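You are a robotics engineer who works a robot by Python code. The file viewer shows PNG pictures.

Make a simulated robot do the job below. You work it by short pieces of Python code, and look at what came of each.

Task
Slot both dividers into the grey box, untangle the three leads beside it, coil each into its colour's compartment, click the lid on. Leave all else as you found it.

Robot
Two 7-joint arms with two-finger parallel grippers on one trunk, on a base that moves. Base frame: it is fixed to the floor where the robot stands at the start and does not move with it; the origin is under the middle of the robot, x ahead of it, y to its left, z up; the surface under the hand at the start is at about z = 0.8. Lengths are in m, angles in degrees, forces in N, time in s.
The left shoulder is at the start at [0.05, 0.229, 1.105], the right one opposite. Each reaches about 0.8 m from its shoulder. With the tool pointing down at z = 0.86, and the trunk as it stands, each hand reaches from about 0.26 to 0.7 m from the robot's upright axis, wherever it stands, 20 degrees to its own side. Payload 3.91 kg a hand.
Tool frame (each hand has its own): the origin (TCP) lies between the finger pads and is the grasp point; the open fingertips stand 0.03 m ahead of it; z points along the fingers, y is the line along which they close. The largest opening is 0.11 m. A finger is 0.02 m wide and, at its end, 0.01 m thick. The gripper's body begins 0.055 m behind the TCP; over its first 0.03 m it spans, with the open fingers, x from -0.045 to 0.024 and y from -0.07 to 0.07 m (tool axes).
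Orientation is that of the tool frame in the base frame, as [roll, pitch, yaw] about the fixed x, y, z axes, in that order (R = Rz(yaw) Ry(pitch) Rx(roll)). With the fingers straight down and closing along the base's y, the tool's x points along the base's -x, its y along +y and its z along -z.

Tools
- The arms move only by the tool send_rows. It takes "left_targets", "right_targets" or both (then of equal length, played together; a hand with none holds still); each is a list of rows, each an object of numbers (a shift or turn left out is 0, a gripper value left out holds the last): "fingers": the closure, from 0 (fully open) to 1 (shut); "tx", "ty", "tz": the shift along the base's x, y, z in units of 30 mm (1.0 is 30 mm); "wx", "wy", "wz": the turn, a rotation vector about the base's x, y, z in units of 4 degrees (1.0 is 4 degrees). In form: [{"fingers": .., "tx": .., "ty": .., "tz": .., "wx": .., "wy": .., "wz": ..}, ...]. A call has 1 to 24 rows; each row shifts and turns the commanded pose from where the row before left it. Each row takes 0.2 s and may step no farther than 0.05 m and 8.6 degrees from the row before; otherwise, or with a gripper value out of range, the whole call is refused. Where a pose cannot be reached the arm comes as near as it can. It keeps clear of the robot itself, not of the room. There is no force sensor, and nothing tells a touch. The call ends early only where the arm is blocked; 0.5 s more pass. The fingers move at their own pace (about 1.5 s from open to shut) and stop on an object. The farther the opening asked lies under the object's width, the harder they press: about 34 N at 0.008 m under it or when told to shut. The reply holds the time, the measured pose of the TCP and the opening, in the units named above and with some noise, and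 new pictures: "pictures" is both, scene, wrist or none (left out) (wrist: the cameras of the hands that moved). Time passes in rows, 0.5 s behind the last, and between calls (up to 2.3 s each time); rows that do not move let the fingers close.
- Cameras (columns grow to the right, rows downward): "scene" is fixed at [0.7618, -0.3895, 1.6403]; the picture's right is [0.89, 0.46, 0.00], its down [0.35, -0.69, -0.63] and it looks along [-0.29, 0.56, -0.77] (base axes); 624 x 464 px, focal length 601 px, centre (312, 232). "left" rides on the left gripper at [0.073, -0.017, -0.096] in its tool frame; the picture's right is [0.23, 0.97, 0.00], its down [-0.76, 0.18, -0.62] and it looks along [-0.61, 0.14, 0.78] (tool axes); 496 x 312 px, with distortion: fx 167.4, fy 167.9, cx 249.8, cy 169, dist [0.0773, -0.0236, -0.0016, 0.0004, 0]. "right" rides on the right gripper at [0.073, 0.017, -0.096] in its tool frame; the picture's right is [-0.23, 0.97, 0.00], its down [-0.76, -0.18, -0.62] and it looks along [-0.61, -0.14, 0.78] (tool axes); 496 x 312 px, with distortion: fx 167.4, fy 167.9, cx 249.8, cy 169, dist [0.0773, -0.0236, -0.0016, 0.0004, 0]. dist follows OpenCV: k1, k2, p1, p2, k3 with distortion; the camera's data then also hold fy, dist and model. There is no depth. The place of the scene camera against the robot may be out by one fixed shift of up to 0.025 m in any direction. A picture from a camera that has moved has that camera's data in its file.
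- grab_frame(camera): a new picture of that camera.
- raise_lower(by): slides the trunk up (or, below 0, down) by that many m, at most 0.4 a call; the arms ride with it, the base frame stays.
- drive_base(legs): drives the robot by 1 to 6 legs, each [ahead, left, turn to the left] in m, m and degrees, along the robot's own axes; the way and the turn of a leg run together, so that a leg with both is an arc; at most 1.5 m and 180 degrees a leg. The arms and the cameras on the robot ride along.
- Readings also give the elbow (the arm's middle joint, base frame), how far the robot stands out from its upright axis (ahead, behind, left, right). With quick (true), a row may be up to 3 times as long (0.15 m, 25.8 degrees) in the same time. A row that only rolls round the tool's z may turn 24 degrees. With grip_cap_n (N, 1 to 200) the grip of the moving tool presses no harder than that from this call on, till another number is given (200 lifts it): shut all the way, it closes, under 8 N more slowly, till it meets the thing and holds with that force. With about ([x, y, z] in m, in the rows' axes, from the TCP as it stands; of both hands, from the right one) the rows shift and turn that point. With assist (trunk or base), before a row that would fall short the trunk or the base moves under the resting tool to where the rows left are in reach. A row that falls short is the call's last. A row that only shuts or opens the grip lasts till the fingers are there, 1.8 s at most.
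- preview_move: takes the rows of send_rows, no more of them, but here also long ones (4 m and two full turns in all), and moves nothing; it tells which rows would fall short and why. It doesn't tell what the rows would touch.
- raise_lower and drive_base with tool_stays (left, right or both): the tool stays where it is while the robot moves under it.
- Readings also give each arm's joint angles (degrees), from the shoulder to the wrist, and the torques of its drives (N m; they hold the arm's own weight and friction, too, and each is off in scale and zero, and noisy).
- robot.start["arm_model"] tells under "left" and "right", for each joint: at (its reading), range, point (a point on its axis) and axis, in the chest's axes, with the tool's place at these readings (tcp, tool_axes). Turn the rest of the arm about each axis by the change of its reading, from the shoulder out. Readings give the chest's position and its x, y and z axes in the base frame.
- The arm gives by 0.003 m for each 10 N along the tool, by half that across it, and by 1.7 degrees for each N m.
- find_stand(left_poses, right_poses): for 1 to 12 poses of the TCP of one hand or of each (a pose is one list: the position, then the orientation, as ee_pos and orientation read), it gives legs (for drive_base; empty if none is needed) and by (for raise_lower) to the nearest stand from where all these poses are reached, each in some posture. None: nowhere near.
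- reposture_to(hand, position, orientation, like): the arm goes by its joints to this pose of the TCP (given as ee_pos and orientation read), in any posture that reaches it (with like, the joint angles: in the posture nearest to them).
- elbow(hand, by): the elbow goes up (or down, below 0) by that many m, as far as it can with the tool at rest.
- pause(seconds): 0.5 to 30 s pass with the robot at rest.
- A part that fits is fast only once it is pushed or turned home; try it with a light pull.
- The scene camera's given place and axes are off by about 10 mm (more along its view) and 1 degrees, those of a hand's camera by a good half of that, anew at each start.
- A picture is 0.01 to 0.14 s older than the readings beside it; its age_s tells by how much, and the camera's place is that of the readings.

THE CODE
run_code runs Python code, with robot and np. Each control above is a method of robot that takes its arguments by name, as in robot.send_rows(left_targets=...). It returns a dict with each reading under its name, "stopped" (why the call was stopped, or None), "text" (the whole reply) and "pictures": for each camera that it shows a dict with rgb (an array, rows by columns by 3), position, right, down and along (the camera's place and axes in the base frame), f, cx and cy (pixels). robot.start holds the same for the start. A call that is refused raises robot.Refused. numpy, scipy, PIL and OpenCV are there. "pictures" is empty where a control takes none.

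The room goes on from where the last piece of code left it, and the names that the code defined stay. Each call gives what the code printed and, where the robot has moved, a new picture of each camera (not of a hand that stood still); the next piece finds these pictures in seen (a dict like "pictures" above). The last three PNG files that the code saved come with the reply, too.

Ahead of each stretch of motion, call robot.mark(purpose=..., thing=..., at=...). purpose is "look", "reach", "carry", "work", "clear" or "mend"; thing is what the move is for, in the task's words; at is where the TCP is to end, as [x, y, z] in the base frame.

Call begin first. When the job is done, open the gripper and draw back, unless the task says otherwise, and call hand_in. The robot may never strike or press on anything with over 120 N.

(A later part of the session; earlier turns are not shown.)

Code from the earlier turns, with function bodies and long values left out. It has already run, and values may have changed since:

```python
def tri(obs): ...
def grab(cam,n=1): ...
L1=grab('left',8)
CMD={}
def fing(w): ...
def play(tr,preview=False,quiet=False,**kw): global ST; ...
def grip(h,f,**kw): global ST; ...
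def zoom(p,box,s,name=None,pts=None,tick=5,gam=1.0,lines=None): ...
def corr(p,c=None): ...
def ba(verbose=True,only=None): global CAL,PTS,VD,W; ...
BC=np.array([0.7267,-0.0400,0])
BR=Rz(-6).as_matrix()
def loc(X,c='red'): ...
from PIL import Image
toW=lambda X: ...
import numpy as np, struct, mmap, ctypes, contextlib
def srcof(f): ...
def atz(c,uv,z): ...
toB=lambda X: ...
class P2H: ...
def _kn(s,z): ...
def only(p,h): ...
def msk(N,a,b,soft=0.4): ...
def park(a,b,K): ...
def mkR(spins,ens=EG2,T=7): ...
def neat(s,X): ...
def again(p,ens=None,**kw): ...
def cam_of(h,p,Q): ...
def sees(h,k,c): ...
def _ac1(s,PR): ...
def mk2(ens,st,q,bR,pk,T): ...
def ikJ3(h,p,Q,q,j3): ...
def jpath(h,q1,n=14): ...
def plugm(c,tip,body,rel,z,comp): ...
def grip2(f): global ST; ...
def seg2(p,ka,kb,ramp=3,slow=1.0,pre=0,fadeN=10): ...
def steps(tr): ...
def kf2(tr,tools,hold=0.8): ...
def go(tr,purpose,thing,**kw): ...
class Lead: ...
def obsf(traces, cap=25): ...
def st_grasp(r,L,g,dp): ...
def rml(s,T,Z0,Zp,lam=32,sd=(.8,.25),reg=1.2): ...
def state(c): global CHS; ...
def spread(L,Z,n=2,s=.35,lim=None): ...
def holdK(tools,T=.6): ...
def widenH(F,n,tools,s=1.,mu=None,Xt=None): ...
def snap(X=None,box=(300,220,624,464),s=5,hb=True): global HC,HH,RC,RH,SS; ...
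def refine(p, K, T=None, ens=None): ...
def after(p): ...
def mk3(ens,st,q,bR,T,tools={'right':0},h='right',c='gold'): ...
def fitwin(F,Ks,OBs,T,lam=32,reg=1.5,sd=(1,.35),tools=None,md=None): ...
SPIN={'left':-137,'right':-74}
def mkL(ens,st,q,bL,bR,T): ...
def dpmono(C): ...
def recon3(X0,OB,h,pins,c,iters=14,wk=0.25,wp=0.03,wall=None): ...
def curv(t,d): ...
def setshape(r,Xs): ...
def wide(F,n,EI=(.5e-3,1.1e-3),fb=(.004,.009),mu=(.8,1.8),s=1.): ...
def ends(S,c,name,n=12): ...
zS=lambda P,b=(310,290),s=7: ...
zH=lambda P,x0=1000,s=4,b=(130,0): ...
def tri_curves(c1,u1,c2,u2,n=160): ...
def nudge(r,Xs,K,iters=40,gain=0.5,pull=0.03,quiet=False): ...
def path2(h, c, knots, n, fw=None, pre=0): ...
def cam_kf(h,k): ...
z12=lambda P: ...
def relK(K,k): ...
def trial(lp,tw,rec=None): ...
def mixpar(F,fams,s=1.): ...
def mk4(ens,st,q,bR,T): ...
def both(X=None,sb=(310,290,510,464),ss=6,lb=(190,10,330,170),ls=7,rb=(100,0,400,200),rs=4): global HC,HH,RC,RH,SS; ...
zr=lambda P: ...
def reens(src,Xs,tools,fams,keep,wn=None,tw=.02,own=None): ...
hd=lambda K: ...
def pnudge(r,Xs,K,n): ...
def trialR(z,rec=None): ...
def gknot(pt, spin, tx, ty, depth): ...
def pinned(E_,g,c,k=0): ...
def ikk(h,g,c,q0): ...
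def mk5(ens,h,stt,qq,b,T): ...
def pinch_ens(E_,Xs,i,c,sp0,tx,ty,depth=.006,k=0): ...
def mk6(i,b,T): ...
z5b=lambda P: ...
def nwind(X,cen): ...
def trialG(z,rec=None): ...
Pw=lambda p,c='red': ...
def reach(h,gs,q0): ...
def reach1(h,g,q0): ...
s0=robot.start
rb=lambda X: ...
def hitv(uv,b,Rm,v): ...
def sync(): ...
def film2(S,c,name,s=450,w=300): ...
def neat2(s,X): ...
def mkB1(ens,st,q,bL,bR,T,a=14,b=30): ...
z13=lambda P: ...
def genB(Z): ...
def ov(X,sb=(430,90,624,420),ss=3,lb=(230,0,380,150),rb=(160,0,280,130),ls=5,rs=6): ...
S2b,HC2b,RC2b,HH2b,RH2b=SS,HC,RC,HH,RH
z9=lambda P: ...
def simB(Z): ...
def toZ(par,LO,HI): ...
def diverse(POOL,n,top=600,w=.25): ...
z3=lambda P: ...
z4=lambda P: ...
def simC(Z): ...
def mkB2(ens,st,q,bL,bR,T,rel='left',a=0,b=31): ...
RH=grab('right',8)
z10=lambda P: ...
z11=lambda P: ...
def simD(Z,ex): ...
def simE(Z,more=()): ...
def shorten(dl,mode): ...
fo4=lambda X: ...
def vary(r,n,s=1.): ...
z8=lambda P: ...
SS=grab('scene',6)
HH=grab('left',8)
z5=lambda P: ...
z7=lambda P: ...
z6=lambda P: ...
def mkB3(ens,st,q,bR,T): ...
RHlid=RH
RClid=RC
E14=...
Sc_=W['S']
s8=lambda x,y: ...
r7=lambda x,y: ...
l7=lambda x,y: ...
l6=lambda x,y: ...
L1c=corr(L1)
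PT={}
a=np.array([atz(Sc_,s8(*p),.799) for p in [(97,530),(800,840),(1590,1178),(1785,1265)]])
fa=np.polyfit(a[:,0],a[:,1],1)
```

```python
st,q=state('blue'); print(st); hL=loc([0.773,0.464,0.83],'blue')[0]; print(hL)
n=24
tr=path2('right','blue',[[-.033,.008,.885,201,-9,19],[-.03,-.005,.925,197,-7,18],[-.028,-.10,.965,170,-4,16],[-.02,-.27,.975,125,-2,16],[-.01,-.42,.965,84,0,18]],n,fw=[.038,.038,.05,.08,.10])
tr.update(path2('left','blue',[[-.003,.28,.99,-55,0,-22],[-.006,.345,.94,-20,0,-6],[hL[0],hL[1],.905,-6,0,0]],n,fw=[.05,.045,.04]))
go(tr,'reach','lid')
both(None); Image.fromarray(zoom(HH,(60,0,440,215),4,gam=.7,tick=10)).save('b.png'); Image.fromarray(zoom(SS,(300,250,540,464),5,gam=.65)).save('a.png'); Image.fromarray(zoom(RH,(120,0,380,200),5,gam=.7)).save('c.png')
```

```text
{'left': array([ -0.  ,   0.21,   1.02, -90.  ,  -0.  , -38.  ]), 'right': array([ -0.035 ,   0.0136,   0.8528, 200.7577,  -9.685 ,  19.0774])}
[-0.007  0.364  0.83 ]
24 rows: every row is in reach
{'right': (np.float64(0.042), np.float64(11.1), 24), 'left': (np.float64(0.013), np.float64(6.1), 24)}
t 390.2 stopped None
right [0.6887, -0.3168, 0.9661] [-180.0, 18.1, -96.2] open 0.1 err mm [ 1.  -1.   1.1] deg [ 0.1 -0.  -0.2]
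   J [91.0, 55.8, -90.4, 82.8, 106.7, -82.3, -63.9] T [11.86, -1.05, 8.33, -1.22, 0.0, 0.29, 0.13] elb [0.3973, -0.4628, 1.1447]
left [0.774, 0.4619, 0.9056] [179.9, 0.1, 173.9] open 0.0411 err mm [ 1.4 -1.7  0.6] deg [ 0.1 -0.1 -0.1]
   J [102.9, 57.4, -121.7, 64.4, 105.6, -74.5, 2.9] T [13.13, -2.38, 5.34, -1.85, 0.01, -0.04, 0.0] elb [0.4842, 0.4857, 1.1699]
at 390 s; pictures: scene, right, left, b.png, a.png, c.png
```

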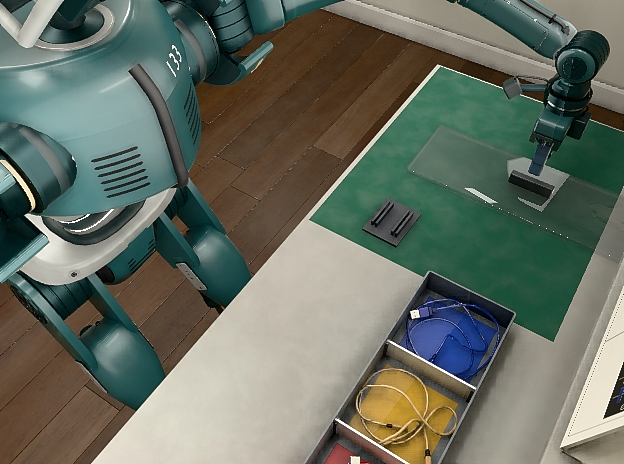

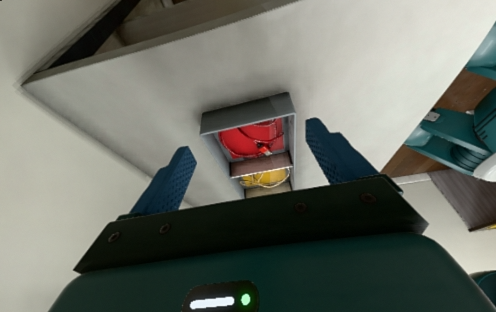

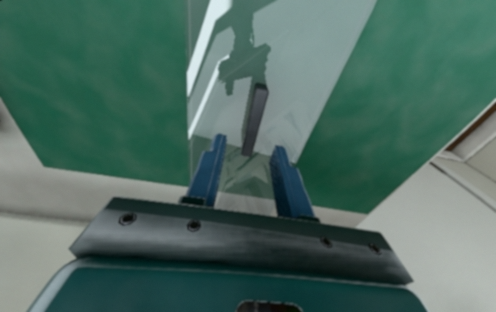

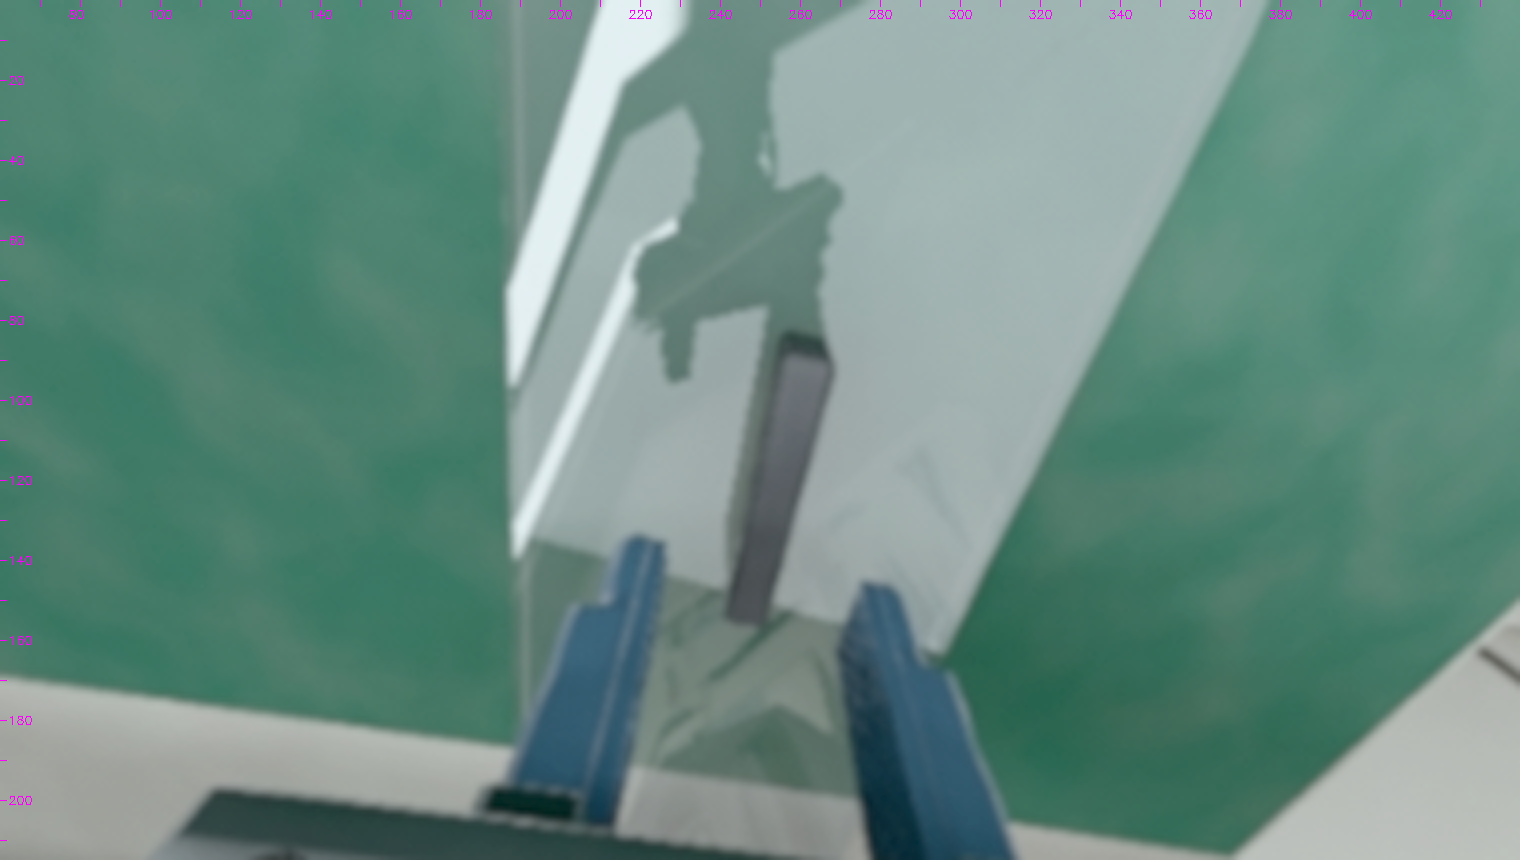

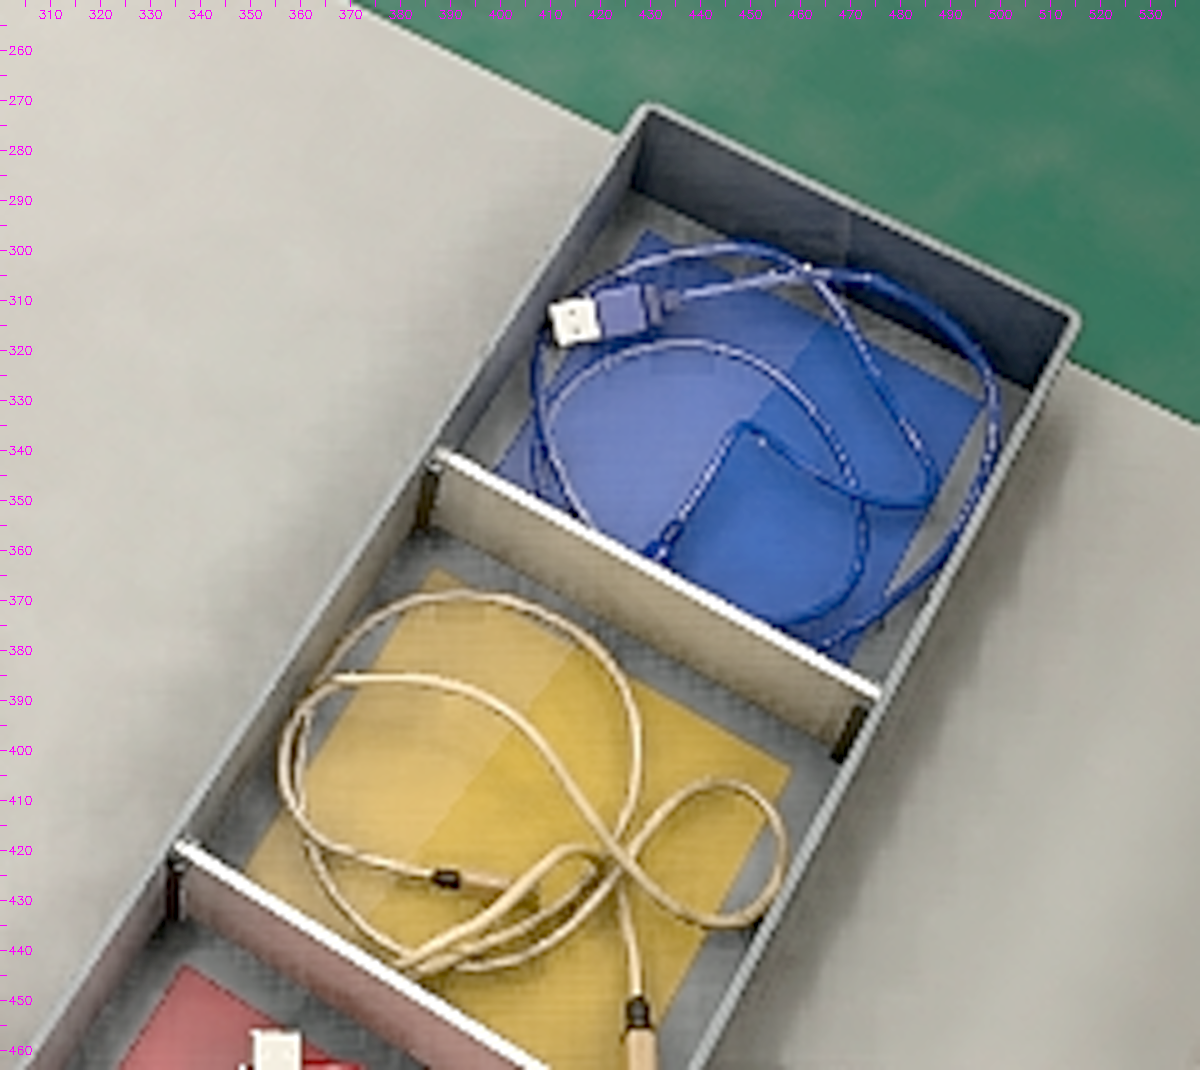

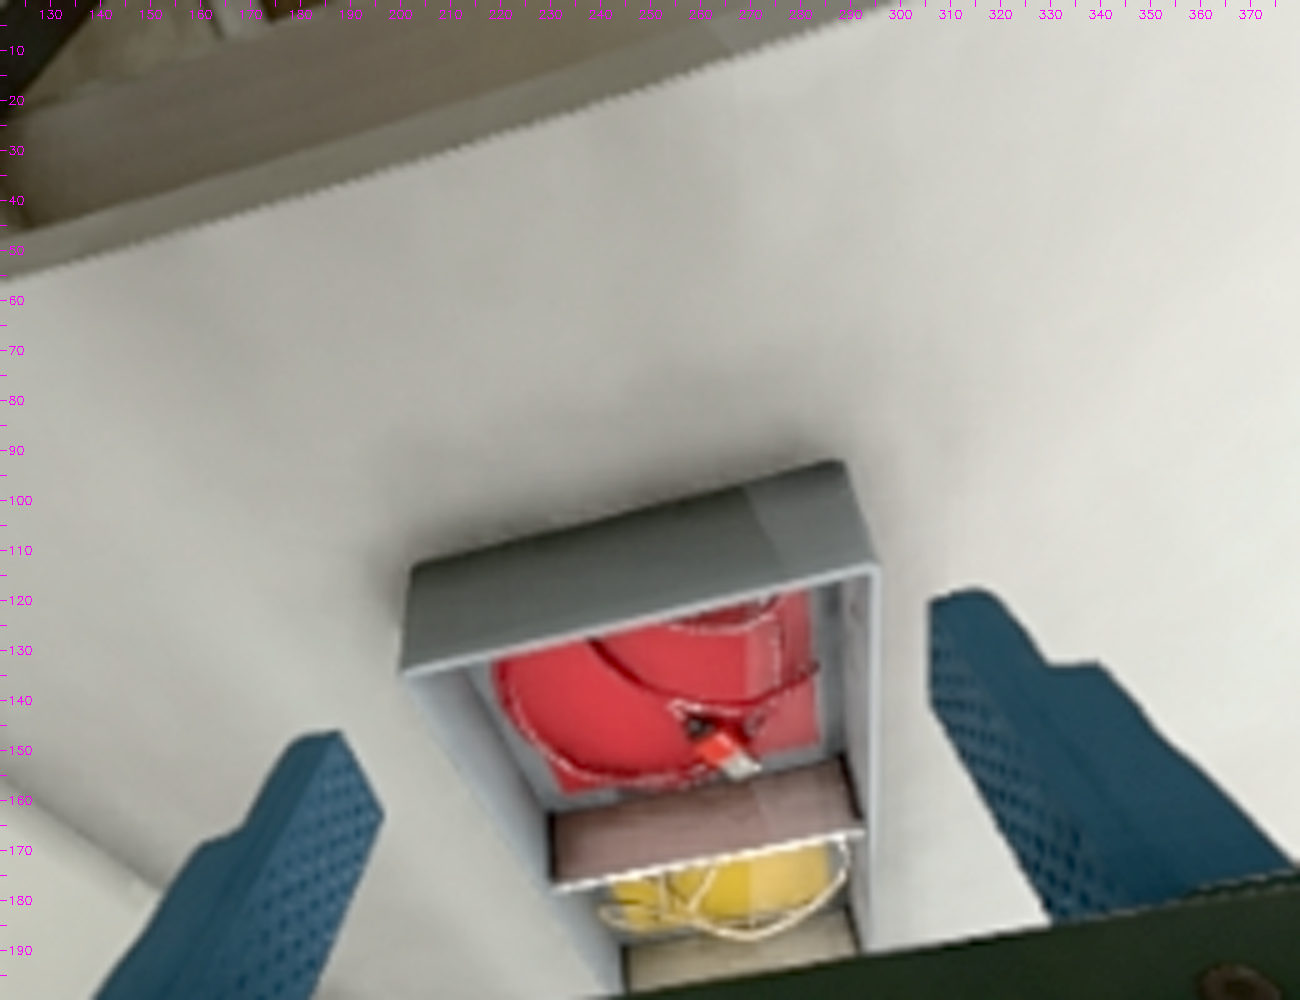

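```python
HH=grab('left',8); HC=corr(HH); HHp,HCp=HH,HC; RH=grab('right',8); RC=corr(RH); RHb,RCb=RH,RC; SS=grab('scene',8); SSb=SS
Image.fromarray(np.hstack([zoom(HH,(230,75,290,165),12,gam=.7),zoom(SS,(490,140,580,230),12,gam=.7)])).save('a.png')
Image.fromarray(zoom(RH,(190,85,310,200),10,gam=.8)).save('b.png')
def edge(p,a,b,n=25,w=4,ch=None,sign=0):
    # subpixel edge points between two rough pixel positions
    im=p['rgb'].astype(float); im=im.mean(-1) if ch is None else im@np.array(ch,float); a,b=np.array(a,float),np.array(b,float); t=(b-a)/np.linalg.norm(b-a); nn=np.array([-t[1],t[0]]); s=np.arange(-w,w+.01,.1); out=[]
    from scipy.ndimage import map_coordinates as mc
    for f in np.linspace(0,1,n):
        c=a+(b-a)*f; v=0
        for k in (-1.5,-.5,.5,1.5):
            P=c+t*k+s[:,None]*nn; v=v+mc(im,[P[:,1]-.5,P[:,0]-.5],order=3,mode='nearest')
        g=np.gradient(v); g=abs(g) if sign==0 else g*sign; out.append(c+nn*s[g.argmax()])
    return np.array(out)
def fitl(c,pts,z,frame=lambda X:(X-BC)@BR,along=1):
    X=frame(np.array([atz(c,p,z) for p in pts])); o=1-along; f=np.polyfit(X[:,along],X[:,o],1)
    for i in range(3):
        r_=X[:,o]-np.polyval(f,X[:,along]); k=abs(r_)<=max(1.5*r_.std(),1e-4); f=np.polyfit(X[k,along],X[k,o],1)
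    return f,r_.std(),X[:,along].min(),X[:,along].max()
HW=np.array([0.773,0.464,0]); fr=lambda X:(X-HW)@BR
for nm,a,b in (('near',(186.3,10),(188.3,135)),('far',(372,6),(298,159))):
    P_=edge(HH,a,b,ch=(1,-.5,.5))
    for z in (.808,.812): f,sd,lo,hi=fitl(HC,P_,z,fr,0); print(nm,z,'slope deg %.2f off %.4f sd %.4f'%(np.degrees(f[0]),f[1],sd),round(lo,3),round(hi,3))
for z in (.830,.833): print(z,[fr(atz(HC,p,z))[:2].round(4).tolist() for p in zS([(782,355),(833,366),(726,620),(767,625)],(60,0),4)])
print(BC)
```

```text
near 0.808 slope deg -1.78 off -0.0714 sd 0.0010 -0.075 0.04
near 0.812 slope deg -1.78 off -0.0704 sd 0.0009 -0.075 0.038
far 0.808 slope deg 0.61 off 0.0802 sd 0.0001 -0.11 0.045
far 0.812 slope deg 0.61 off 0.0782 sd 0.0001 -0.109 0.042
0.83 [[-0.0363, -0.003], [-0.0367, 0.0094], [0.0401, -0.0018], [0.0392, 0.0111]]
0.833 [[-0.037, -0.0033], [-0.0373, 0.0089], [0.0381, -0.0021], [0.0372, 0.0106]]
[ 0.7267 -0.04    0.    ]
at 390 s; pictures: a.png, b.png
```

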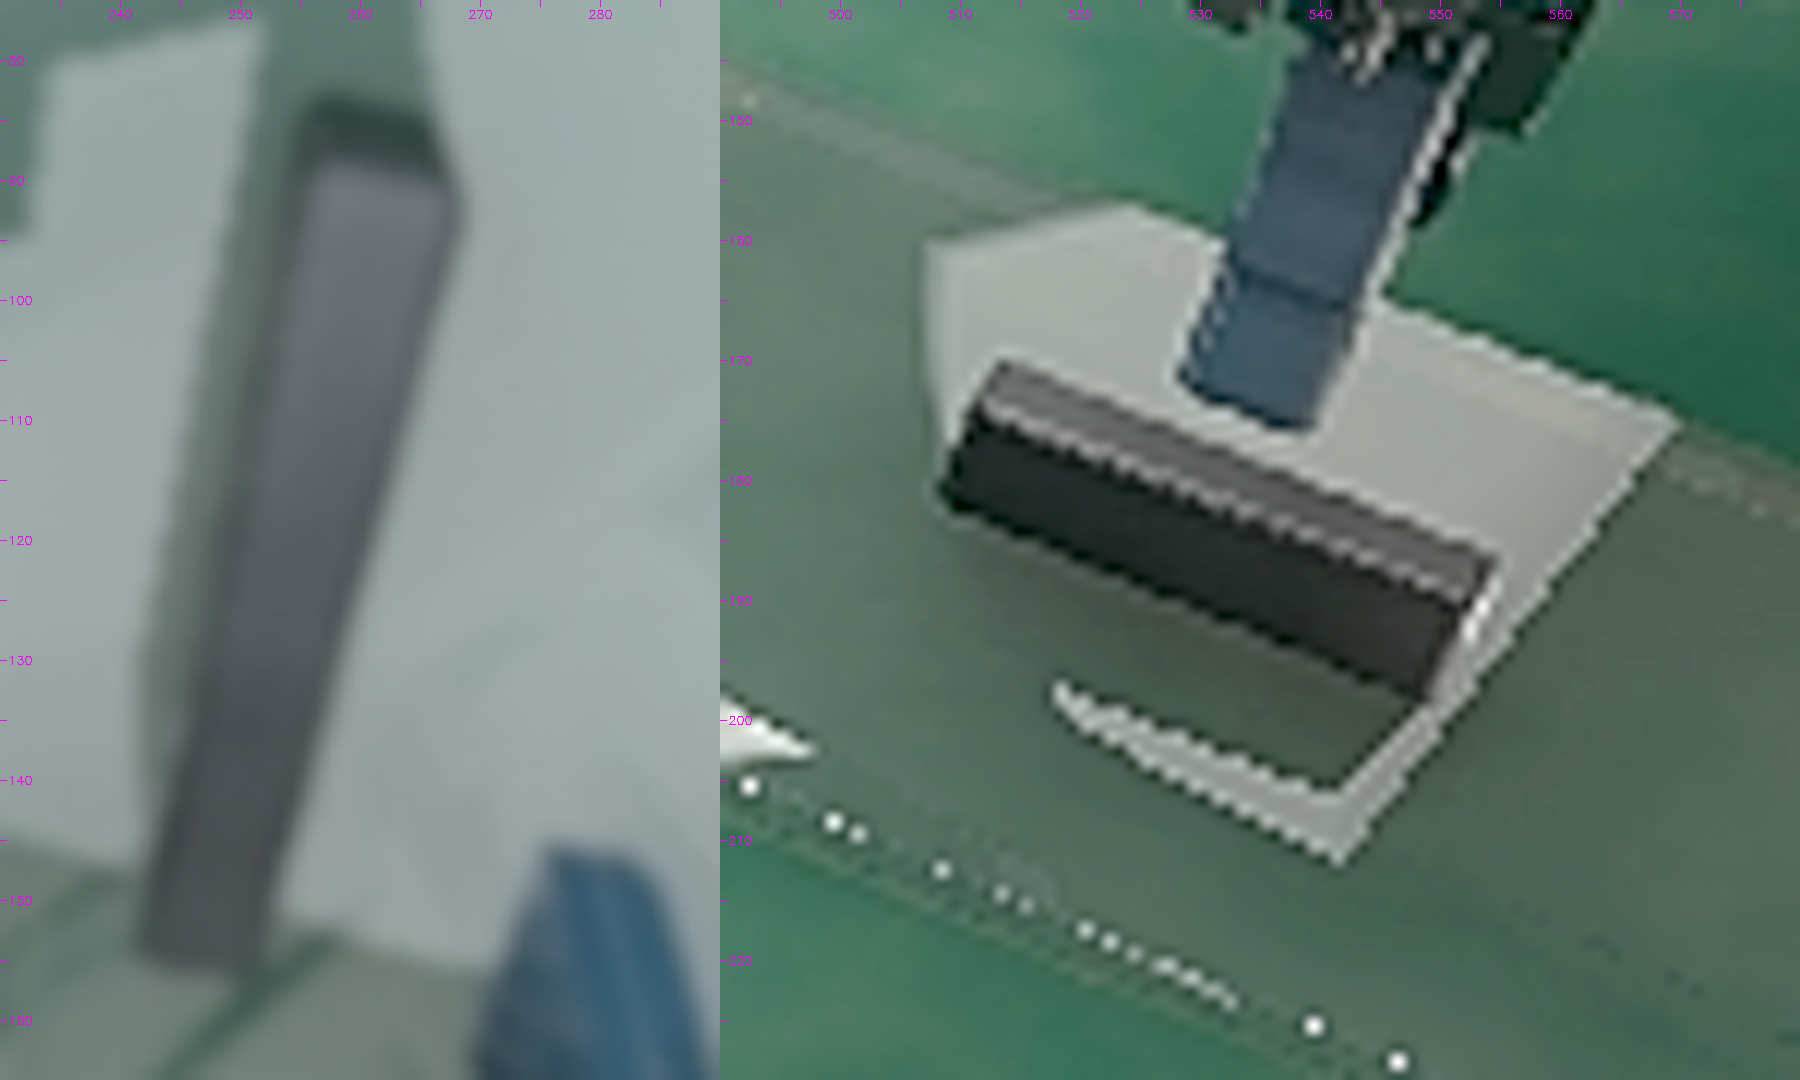

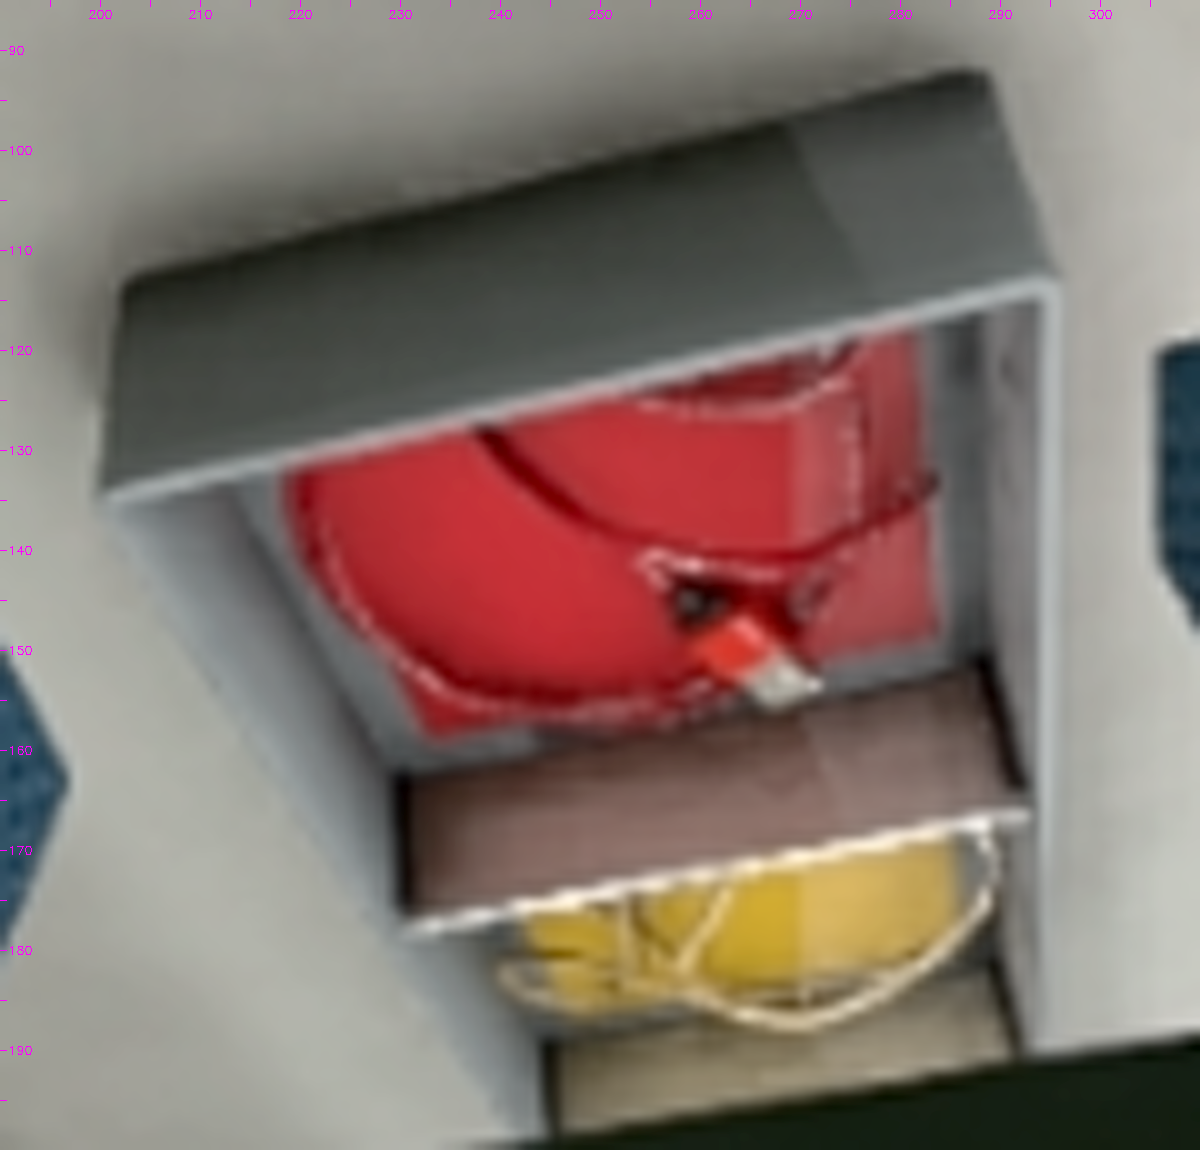

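```python
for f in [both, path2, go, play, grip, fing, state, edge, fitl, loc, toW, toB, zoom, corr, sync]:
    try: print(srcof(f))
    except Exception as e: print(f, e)
print(BC, BR, SPIN)
both(None)
```

```text
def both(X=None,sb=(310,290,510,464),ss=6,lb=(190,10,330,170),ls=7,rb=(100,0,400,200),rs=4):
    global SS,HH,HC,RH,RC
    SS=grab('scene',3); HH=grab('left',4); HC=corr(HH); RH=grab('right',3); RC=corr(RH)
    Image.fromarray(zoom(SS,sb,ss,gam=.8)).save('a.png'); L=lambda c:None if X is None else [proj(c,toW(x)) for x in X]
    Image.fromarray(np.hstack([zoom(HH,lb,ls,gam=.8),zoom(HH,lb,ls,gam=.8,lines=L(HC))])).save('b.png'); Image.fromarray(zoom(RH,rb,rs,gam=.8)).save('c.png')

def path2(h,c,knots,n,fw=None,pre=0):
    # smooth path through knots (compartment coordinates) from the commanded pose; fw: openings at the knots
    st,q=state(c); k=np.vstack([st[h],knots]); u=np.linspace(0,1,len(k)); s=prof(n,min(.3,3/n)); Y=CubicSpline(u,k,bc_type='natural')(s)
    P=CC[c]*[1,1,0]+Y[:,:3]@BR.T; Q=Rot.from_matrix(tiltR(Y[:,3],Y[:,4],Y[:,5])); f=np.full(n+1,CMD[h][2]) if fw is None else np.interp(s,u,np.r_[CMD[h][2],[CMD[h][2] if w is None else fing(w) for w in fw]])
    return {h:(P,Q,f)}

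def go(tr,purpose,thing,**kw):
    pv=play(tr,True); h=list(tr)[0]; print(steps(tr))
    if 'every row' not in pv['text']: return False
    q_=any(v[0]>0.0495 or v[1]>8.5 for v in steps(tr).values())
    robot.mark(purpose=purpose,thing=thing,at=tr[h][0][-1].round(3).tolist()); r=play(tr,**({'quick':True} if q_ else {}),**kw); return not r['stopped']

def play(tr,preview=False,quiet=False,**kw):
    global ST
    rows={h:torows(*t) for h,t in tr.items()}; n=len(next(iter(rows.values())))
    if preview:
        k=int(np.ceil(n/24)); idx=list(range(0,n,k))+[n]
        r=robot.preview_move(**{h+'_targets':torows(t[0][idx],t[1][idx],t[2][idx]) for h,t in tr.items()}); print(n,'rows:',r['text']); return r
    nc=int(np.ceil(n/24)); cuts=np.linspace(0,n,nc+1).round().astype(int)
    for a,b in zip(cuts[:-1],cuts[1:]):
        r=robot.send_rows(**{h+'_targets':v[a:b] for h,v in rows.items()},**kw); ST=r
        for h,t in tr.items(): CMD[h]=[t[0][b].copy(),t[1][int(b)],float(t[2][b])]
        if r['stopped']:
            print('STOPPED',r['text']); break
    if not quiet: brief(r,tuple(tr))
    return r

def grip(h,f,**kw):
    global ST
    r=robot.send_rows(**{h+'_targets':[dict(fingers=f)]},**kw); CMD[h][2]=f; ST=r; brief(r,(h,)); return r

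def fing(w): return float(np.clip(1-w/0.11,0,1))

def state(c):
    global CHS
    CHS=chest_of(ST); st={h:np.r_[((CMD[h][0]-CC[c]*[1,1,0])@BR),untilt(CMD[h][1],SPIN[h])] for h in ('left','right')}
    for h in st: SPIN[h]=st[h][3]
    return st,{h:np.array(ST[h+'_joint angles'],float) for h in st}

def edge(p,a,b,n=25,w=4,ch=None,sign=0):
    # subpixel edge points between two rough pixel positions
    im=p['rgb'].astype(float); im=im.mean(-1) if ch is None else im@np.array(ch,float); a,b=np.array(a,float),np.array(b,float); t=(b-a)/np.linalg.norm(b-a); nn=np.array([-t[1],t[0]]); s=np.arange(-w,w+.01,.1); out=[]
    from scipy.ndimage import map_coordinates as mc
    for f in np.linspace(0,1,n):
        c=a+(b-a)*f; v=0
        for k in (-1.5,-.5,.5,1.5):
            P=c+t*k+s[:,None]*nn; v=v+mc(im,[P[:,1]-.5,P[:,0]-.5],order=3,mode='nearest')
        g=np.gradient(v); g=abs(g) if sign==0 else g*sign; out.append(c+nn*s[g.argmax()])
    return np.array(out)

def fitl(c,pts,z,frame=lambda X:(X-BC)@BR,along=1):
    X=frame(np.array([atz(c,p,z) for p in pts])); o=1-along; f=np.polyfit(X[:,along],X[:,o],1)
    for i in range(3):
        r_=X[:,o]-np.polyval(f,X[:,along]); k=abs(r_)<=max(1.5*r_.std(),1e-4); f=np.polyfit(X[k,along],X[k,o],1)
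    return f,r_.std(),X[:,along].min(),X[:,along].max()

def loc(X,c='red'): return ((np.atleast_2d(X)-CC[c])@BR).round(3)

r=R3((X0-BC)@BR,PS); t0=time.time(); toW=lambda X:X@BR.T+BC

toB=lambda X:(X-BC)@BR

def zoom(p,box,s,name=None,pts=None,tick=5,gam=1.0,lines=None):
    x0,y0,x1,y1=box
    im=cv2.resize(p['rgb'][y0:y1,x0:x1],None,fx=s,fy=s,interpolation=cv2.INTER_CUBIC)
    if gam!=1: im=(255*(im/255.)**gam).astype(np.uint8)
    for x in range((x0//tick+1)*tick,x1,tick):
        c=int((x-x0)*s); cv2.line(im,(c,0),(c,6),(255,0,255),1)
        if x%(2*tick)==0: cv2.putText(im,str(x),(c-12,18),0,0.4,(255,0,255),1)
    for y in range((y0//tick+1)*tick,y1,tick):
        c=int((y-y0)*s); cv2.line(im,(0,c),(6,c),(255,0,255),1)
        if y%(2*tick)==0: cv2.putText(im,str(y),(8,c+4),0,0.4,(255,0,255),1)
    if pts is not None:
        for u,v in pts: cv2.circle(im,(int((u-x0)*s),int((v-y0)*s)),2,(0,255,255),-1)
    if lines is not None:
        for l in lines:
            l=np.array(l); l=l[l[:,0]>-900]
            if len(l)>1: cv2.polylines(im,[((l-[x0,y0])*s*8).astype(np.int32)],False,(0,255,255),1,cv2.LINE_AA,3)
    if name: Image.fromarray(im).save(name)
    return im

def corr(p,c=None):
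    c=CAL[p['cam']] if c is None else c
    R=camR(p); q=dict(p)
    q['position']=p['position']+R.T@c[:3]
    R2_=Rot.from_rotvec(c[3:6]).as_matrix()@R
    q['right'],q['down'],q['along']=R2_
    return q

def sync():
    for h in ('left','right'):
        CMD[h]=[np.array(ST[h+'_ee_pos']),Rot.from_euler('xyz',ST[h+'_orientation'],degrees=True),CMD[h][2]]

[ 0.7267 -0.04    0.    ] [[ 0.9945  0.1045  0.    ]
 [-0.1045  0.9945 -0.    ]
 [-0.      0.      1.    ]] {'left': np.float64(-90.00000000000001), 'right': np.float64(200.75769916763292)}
at 390 s; pictures: a.png, b.png, c.png
```

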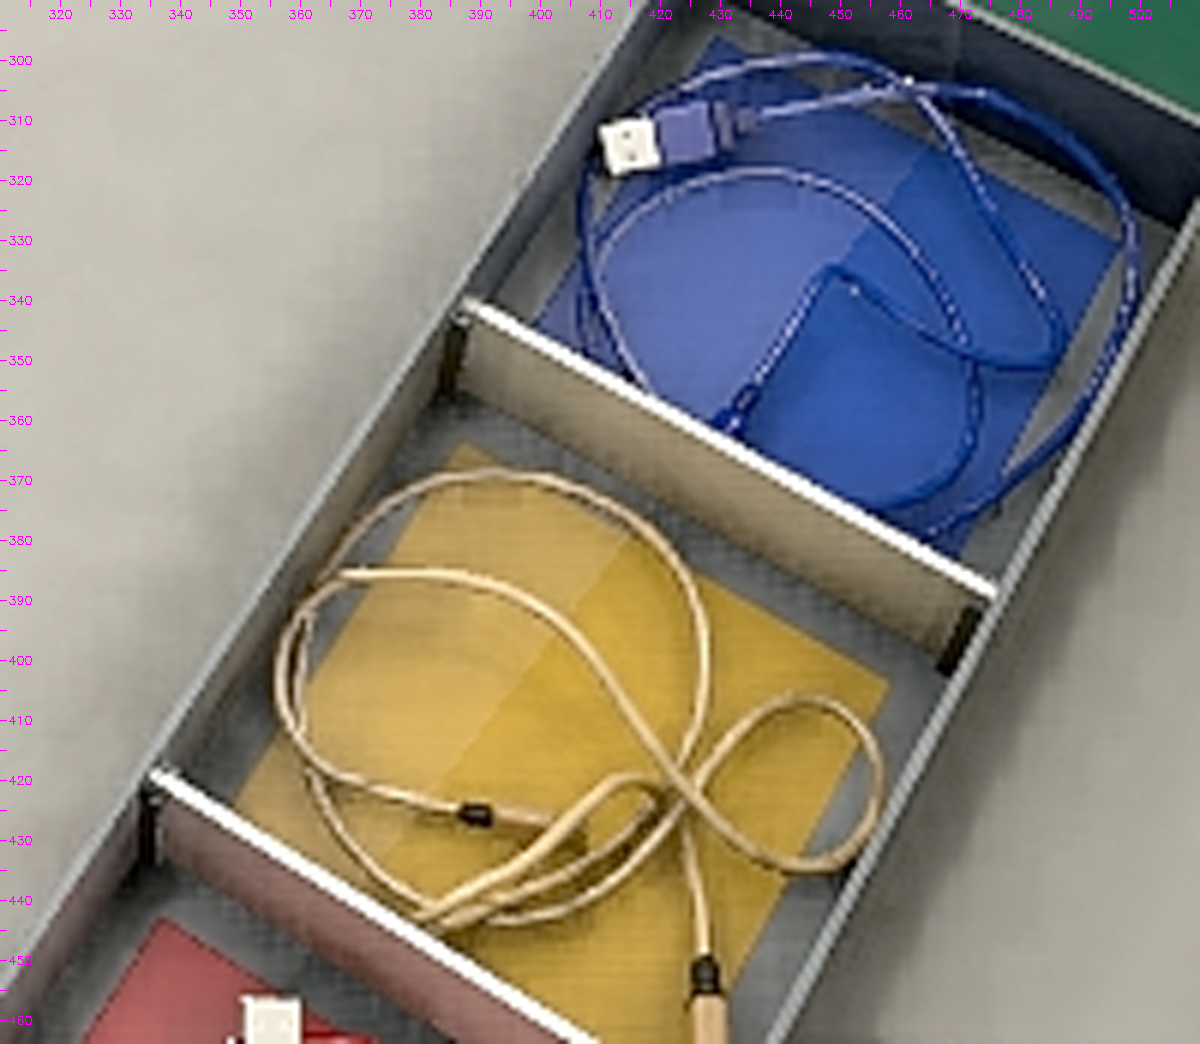

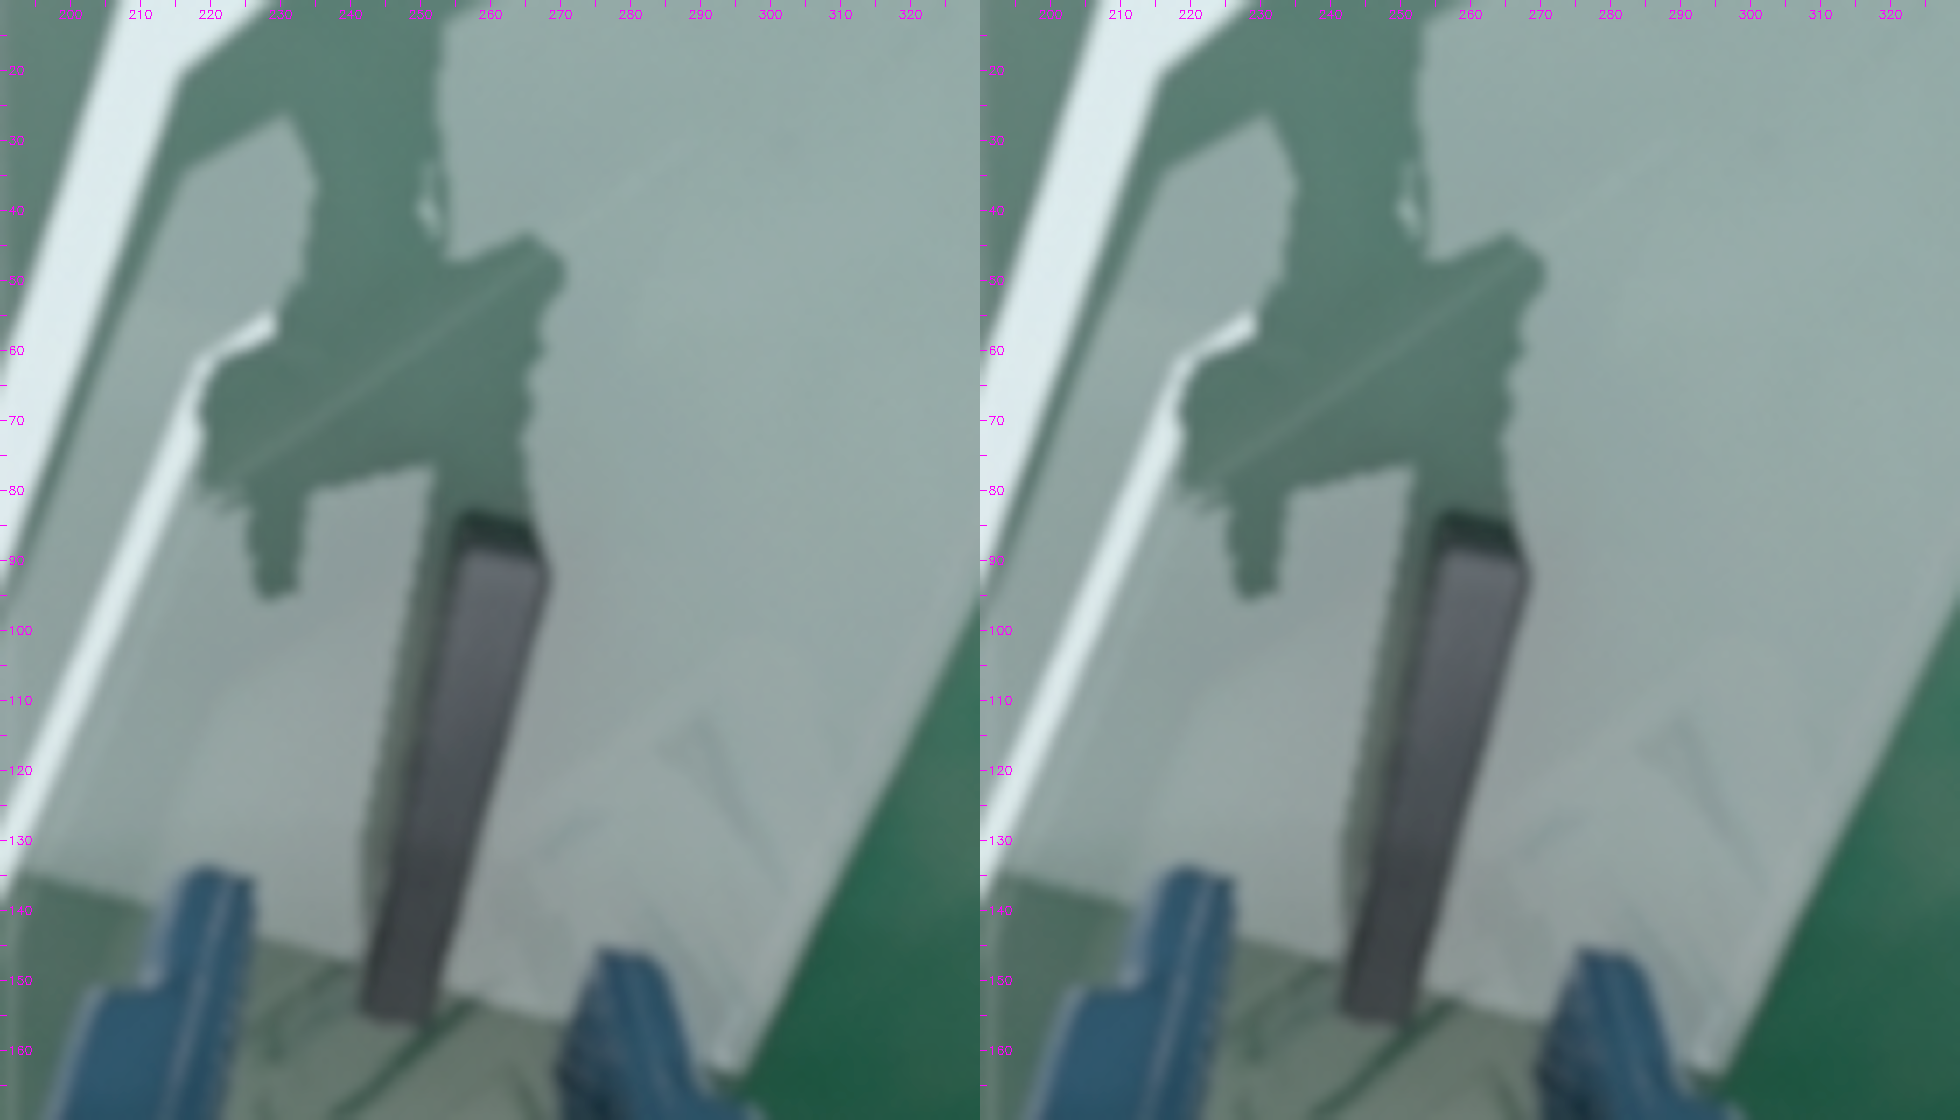

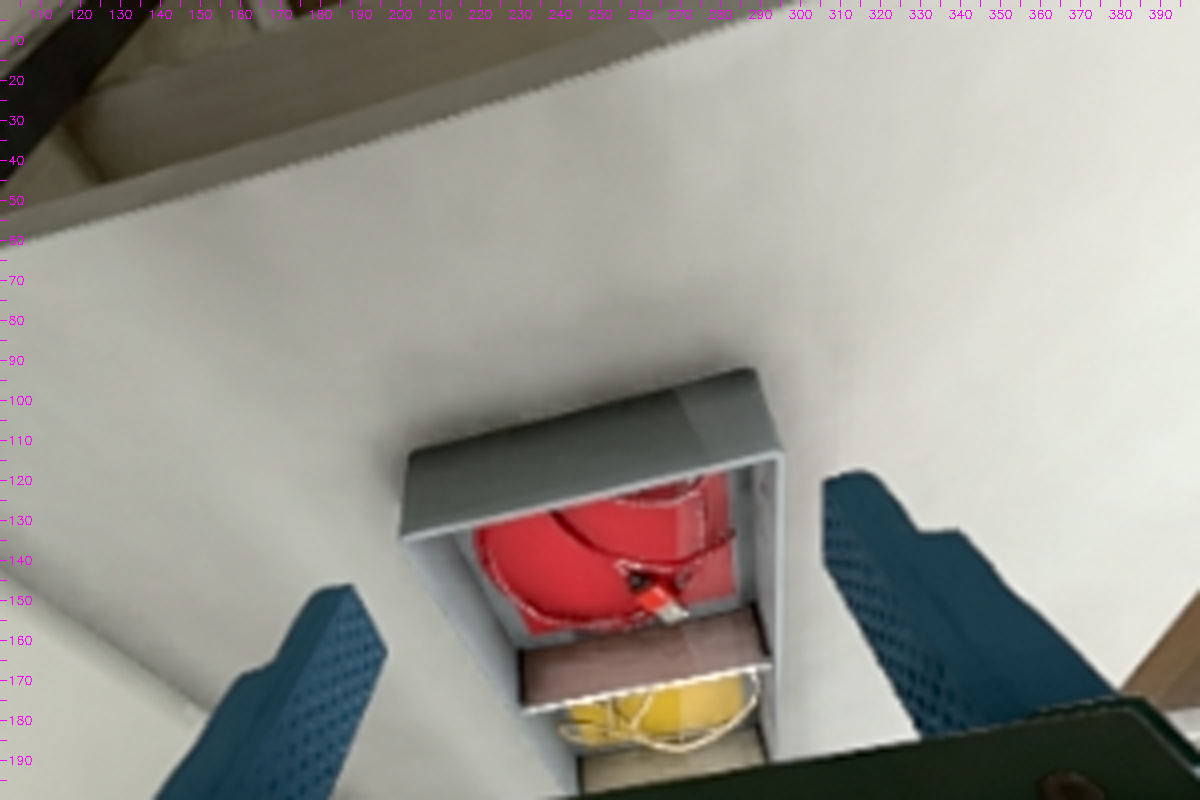

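```python
st,q=state('blue'); print(st,q,SPIN)
Image.fromarray(zoom(SS,(0,0,624,464),2,tick=10)).save('a.png')
Image.fromarray(zoom(HH,(0,0,496,312),3,tick=10)).save('b.png')
Image.fromarray(zoom(RH,(0,0,496,312),3,tick=10)).save('c.png')
S=W['S']
for uv in [(429.5,270.5),(516,313.5)]: print('scene',toB(atz(S,uv,0.847)).round(4))
for uv in [(199.8,134.5),(295.8,112.5)]: print('right rim',toB(atz(RC,uv,0.847)).round(4))
for uv in [(202,113),(288.7,92)]: print('right bottom',toB(atz(RC,uv,0.798)).round(4))
```

```text
{'left': array([-0.007,  0.364,  0.905, -6.   ,  0.   ,  0.   ]), 'right': array([-0.01 , -0.42 ,  0.965, 84.   , -0.   , 18.   ])} {'left': array([ 102.9,   57.4, -121.7,   64.4,  105.6,  -74.5,    2.9]), 'right': array([ 91. ,  55.8, -90.4,  82.8, 106.7, -82.3, -63.9])} {'left': np.float64(-6.000000000000001), 'right': np.float64(84.00000000000001)}
scene [-0.0709  0.2124  0.847 ]
scene [0.0714 0.2114 0.847 ]
right rim [ 0.0707 -0.2102  0.847 ]
right rim [-0.0732 -0.2102  0.847 ]
right bottom [ 0.0706 -0.2111  0.798 ]
right bottom [-0.0731 -0.2102  0.798 ]
at 390 s; pictures: a.png, b.png, c.png
```

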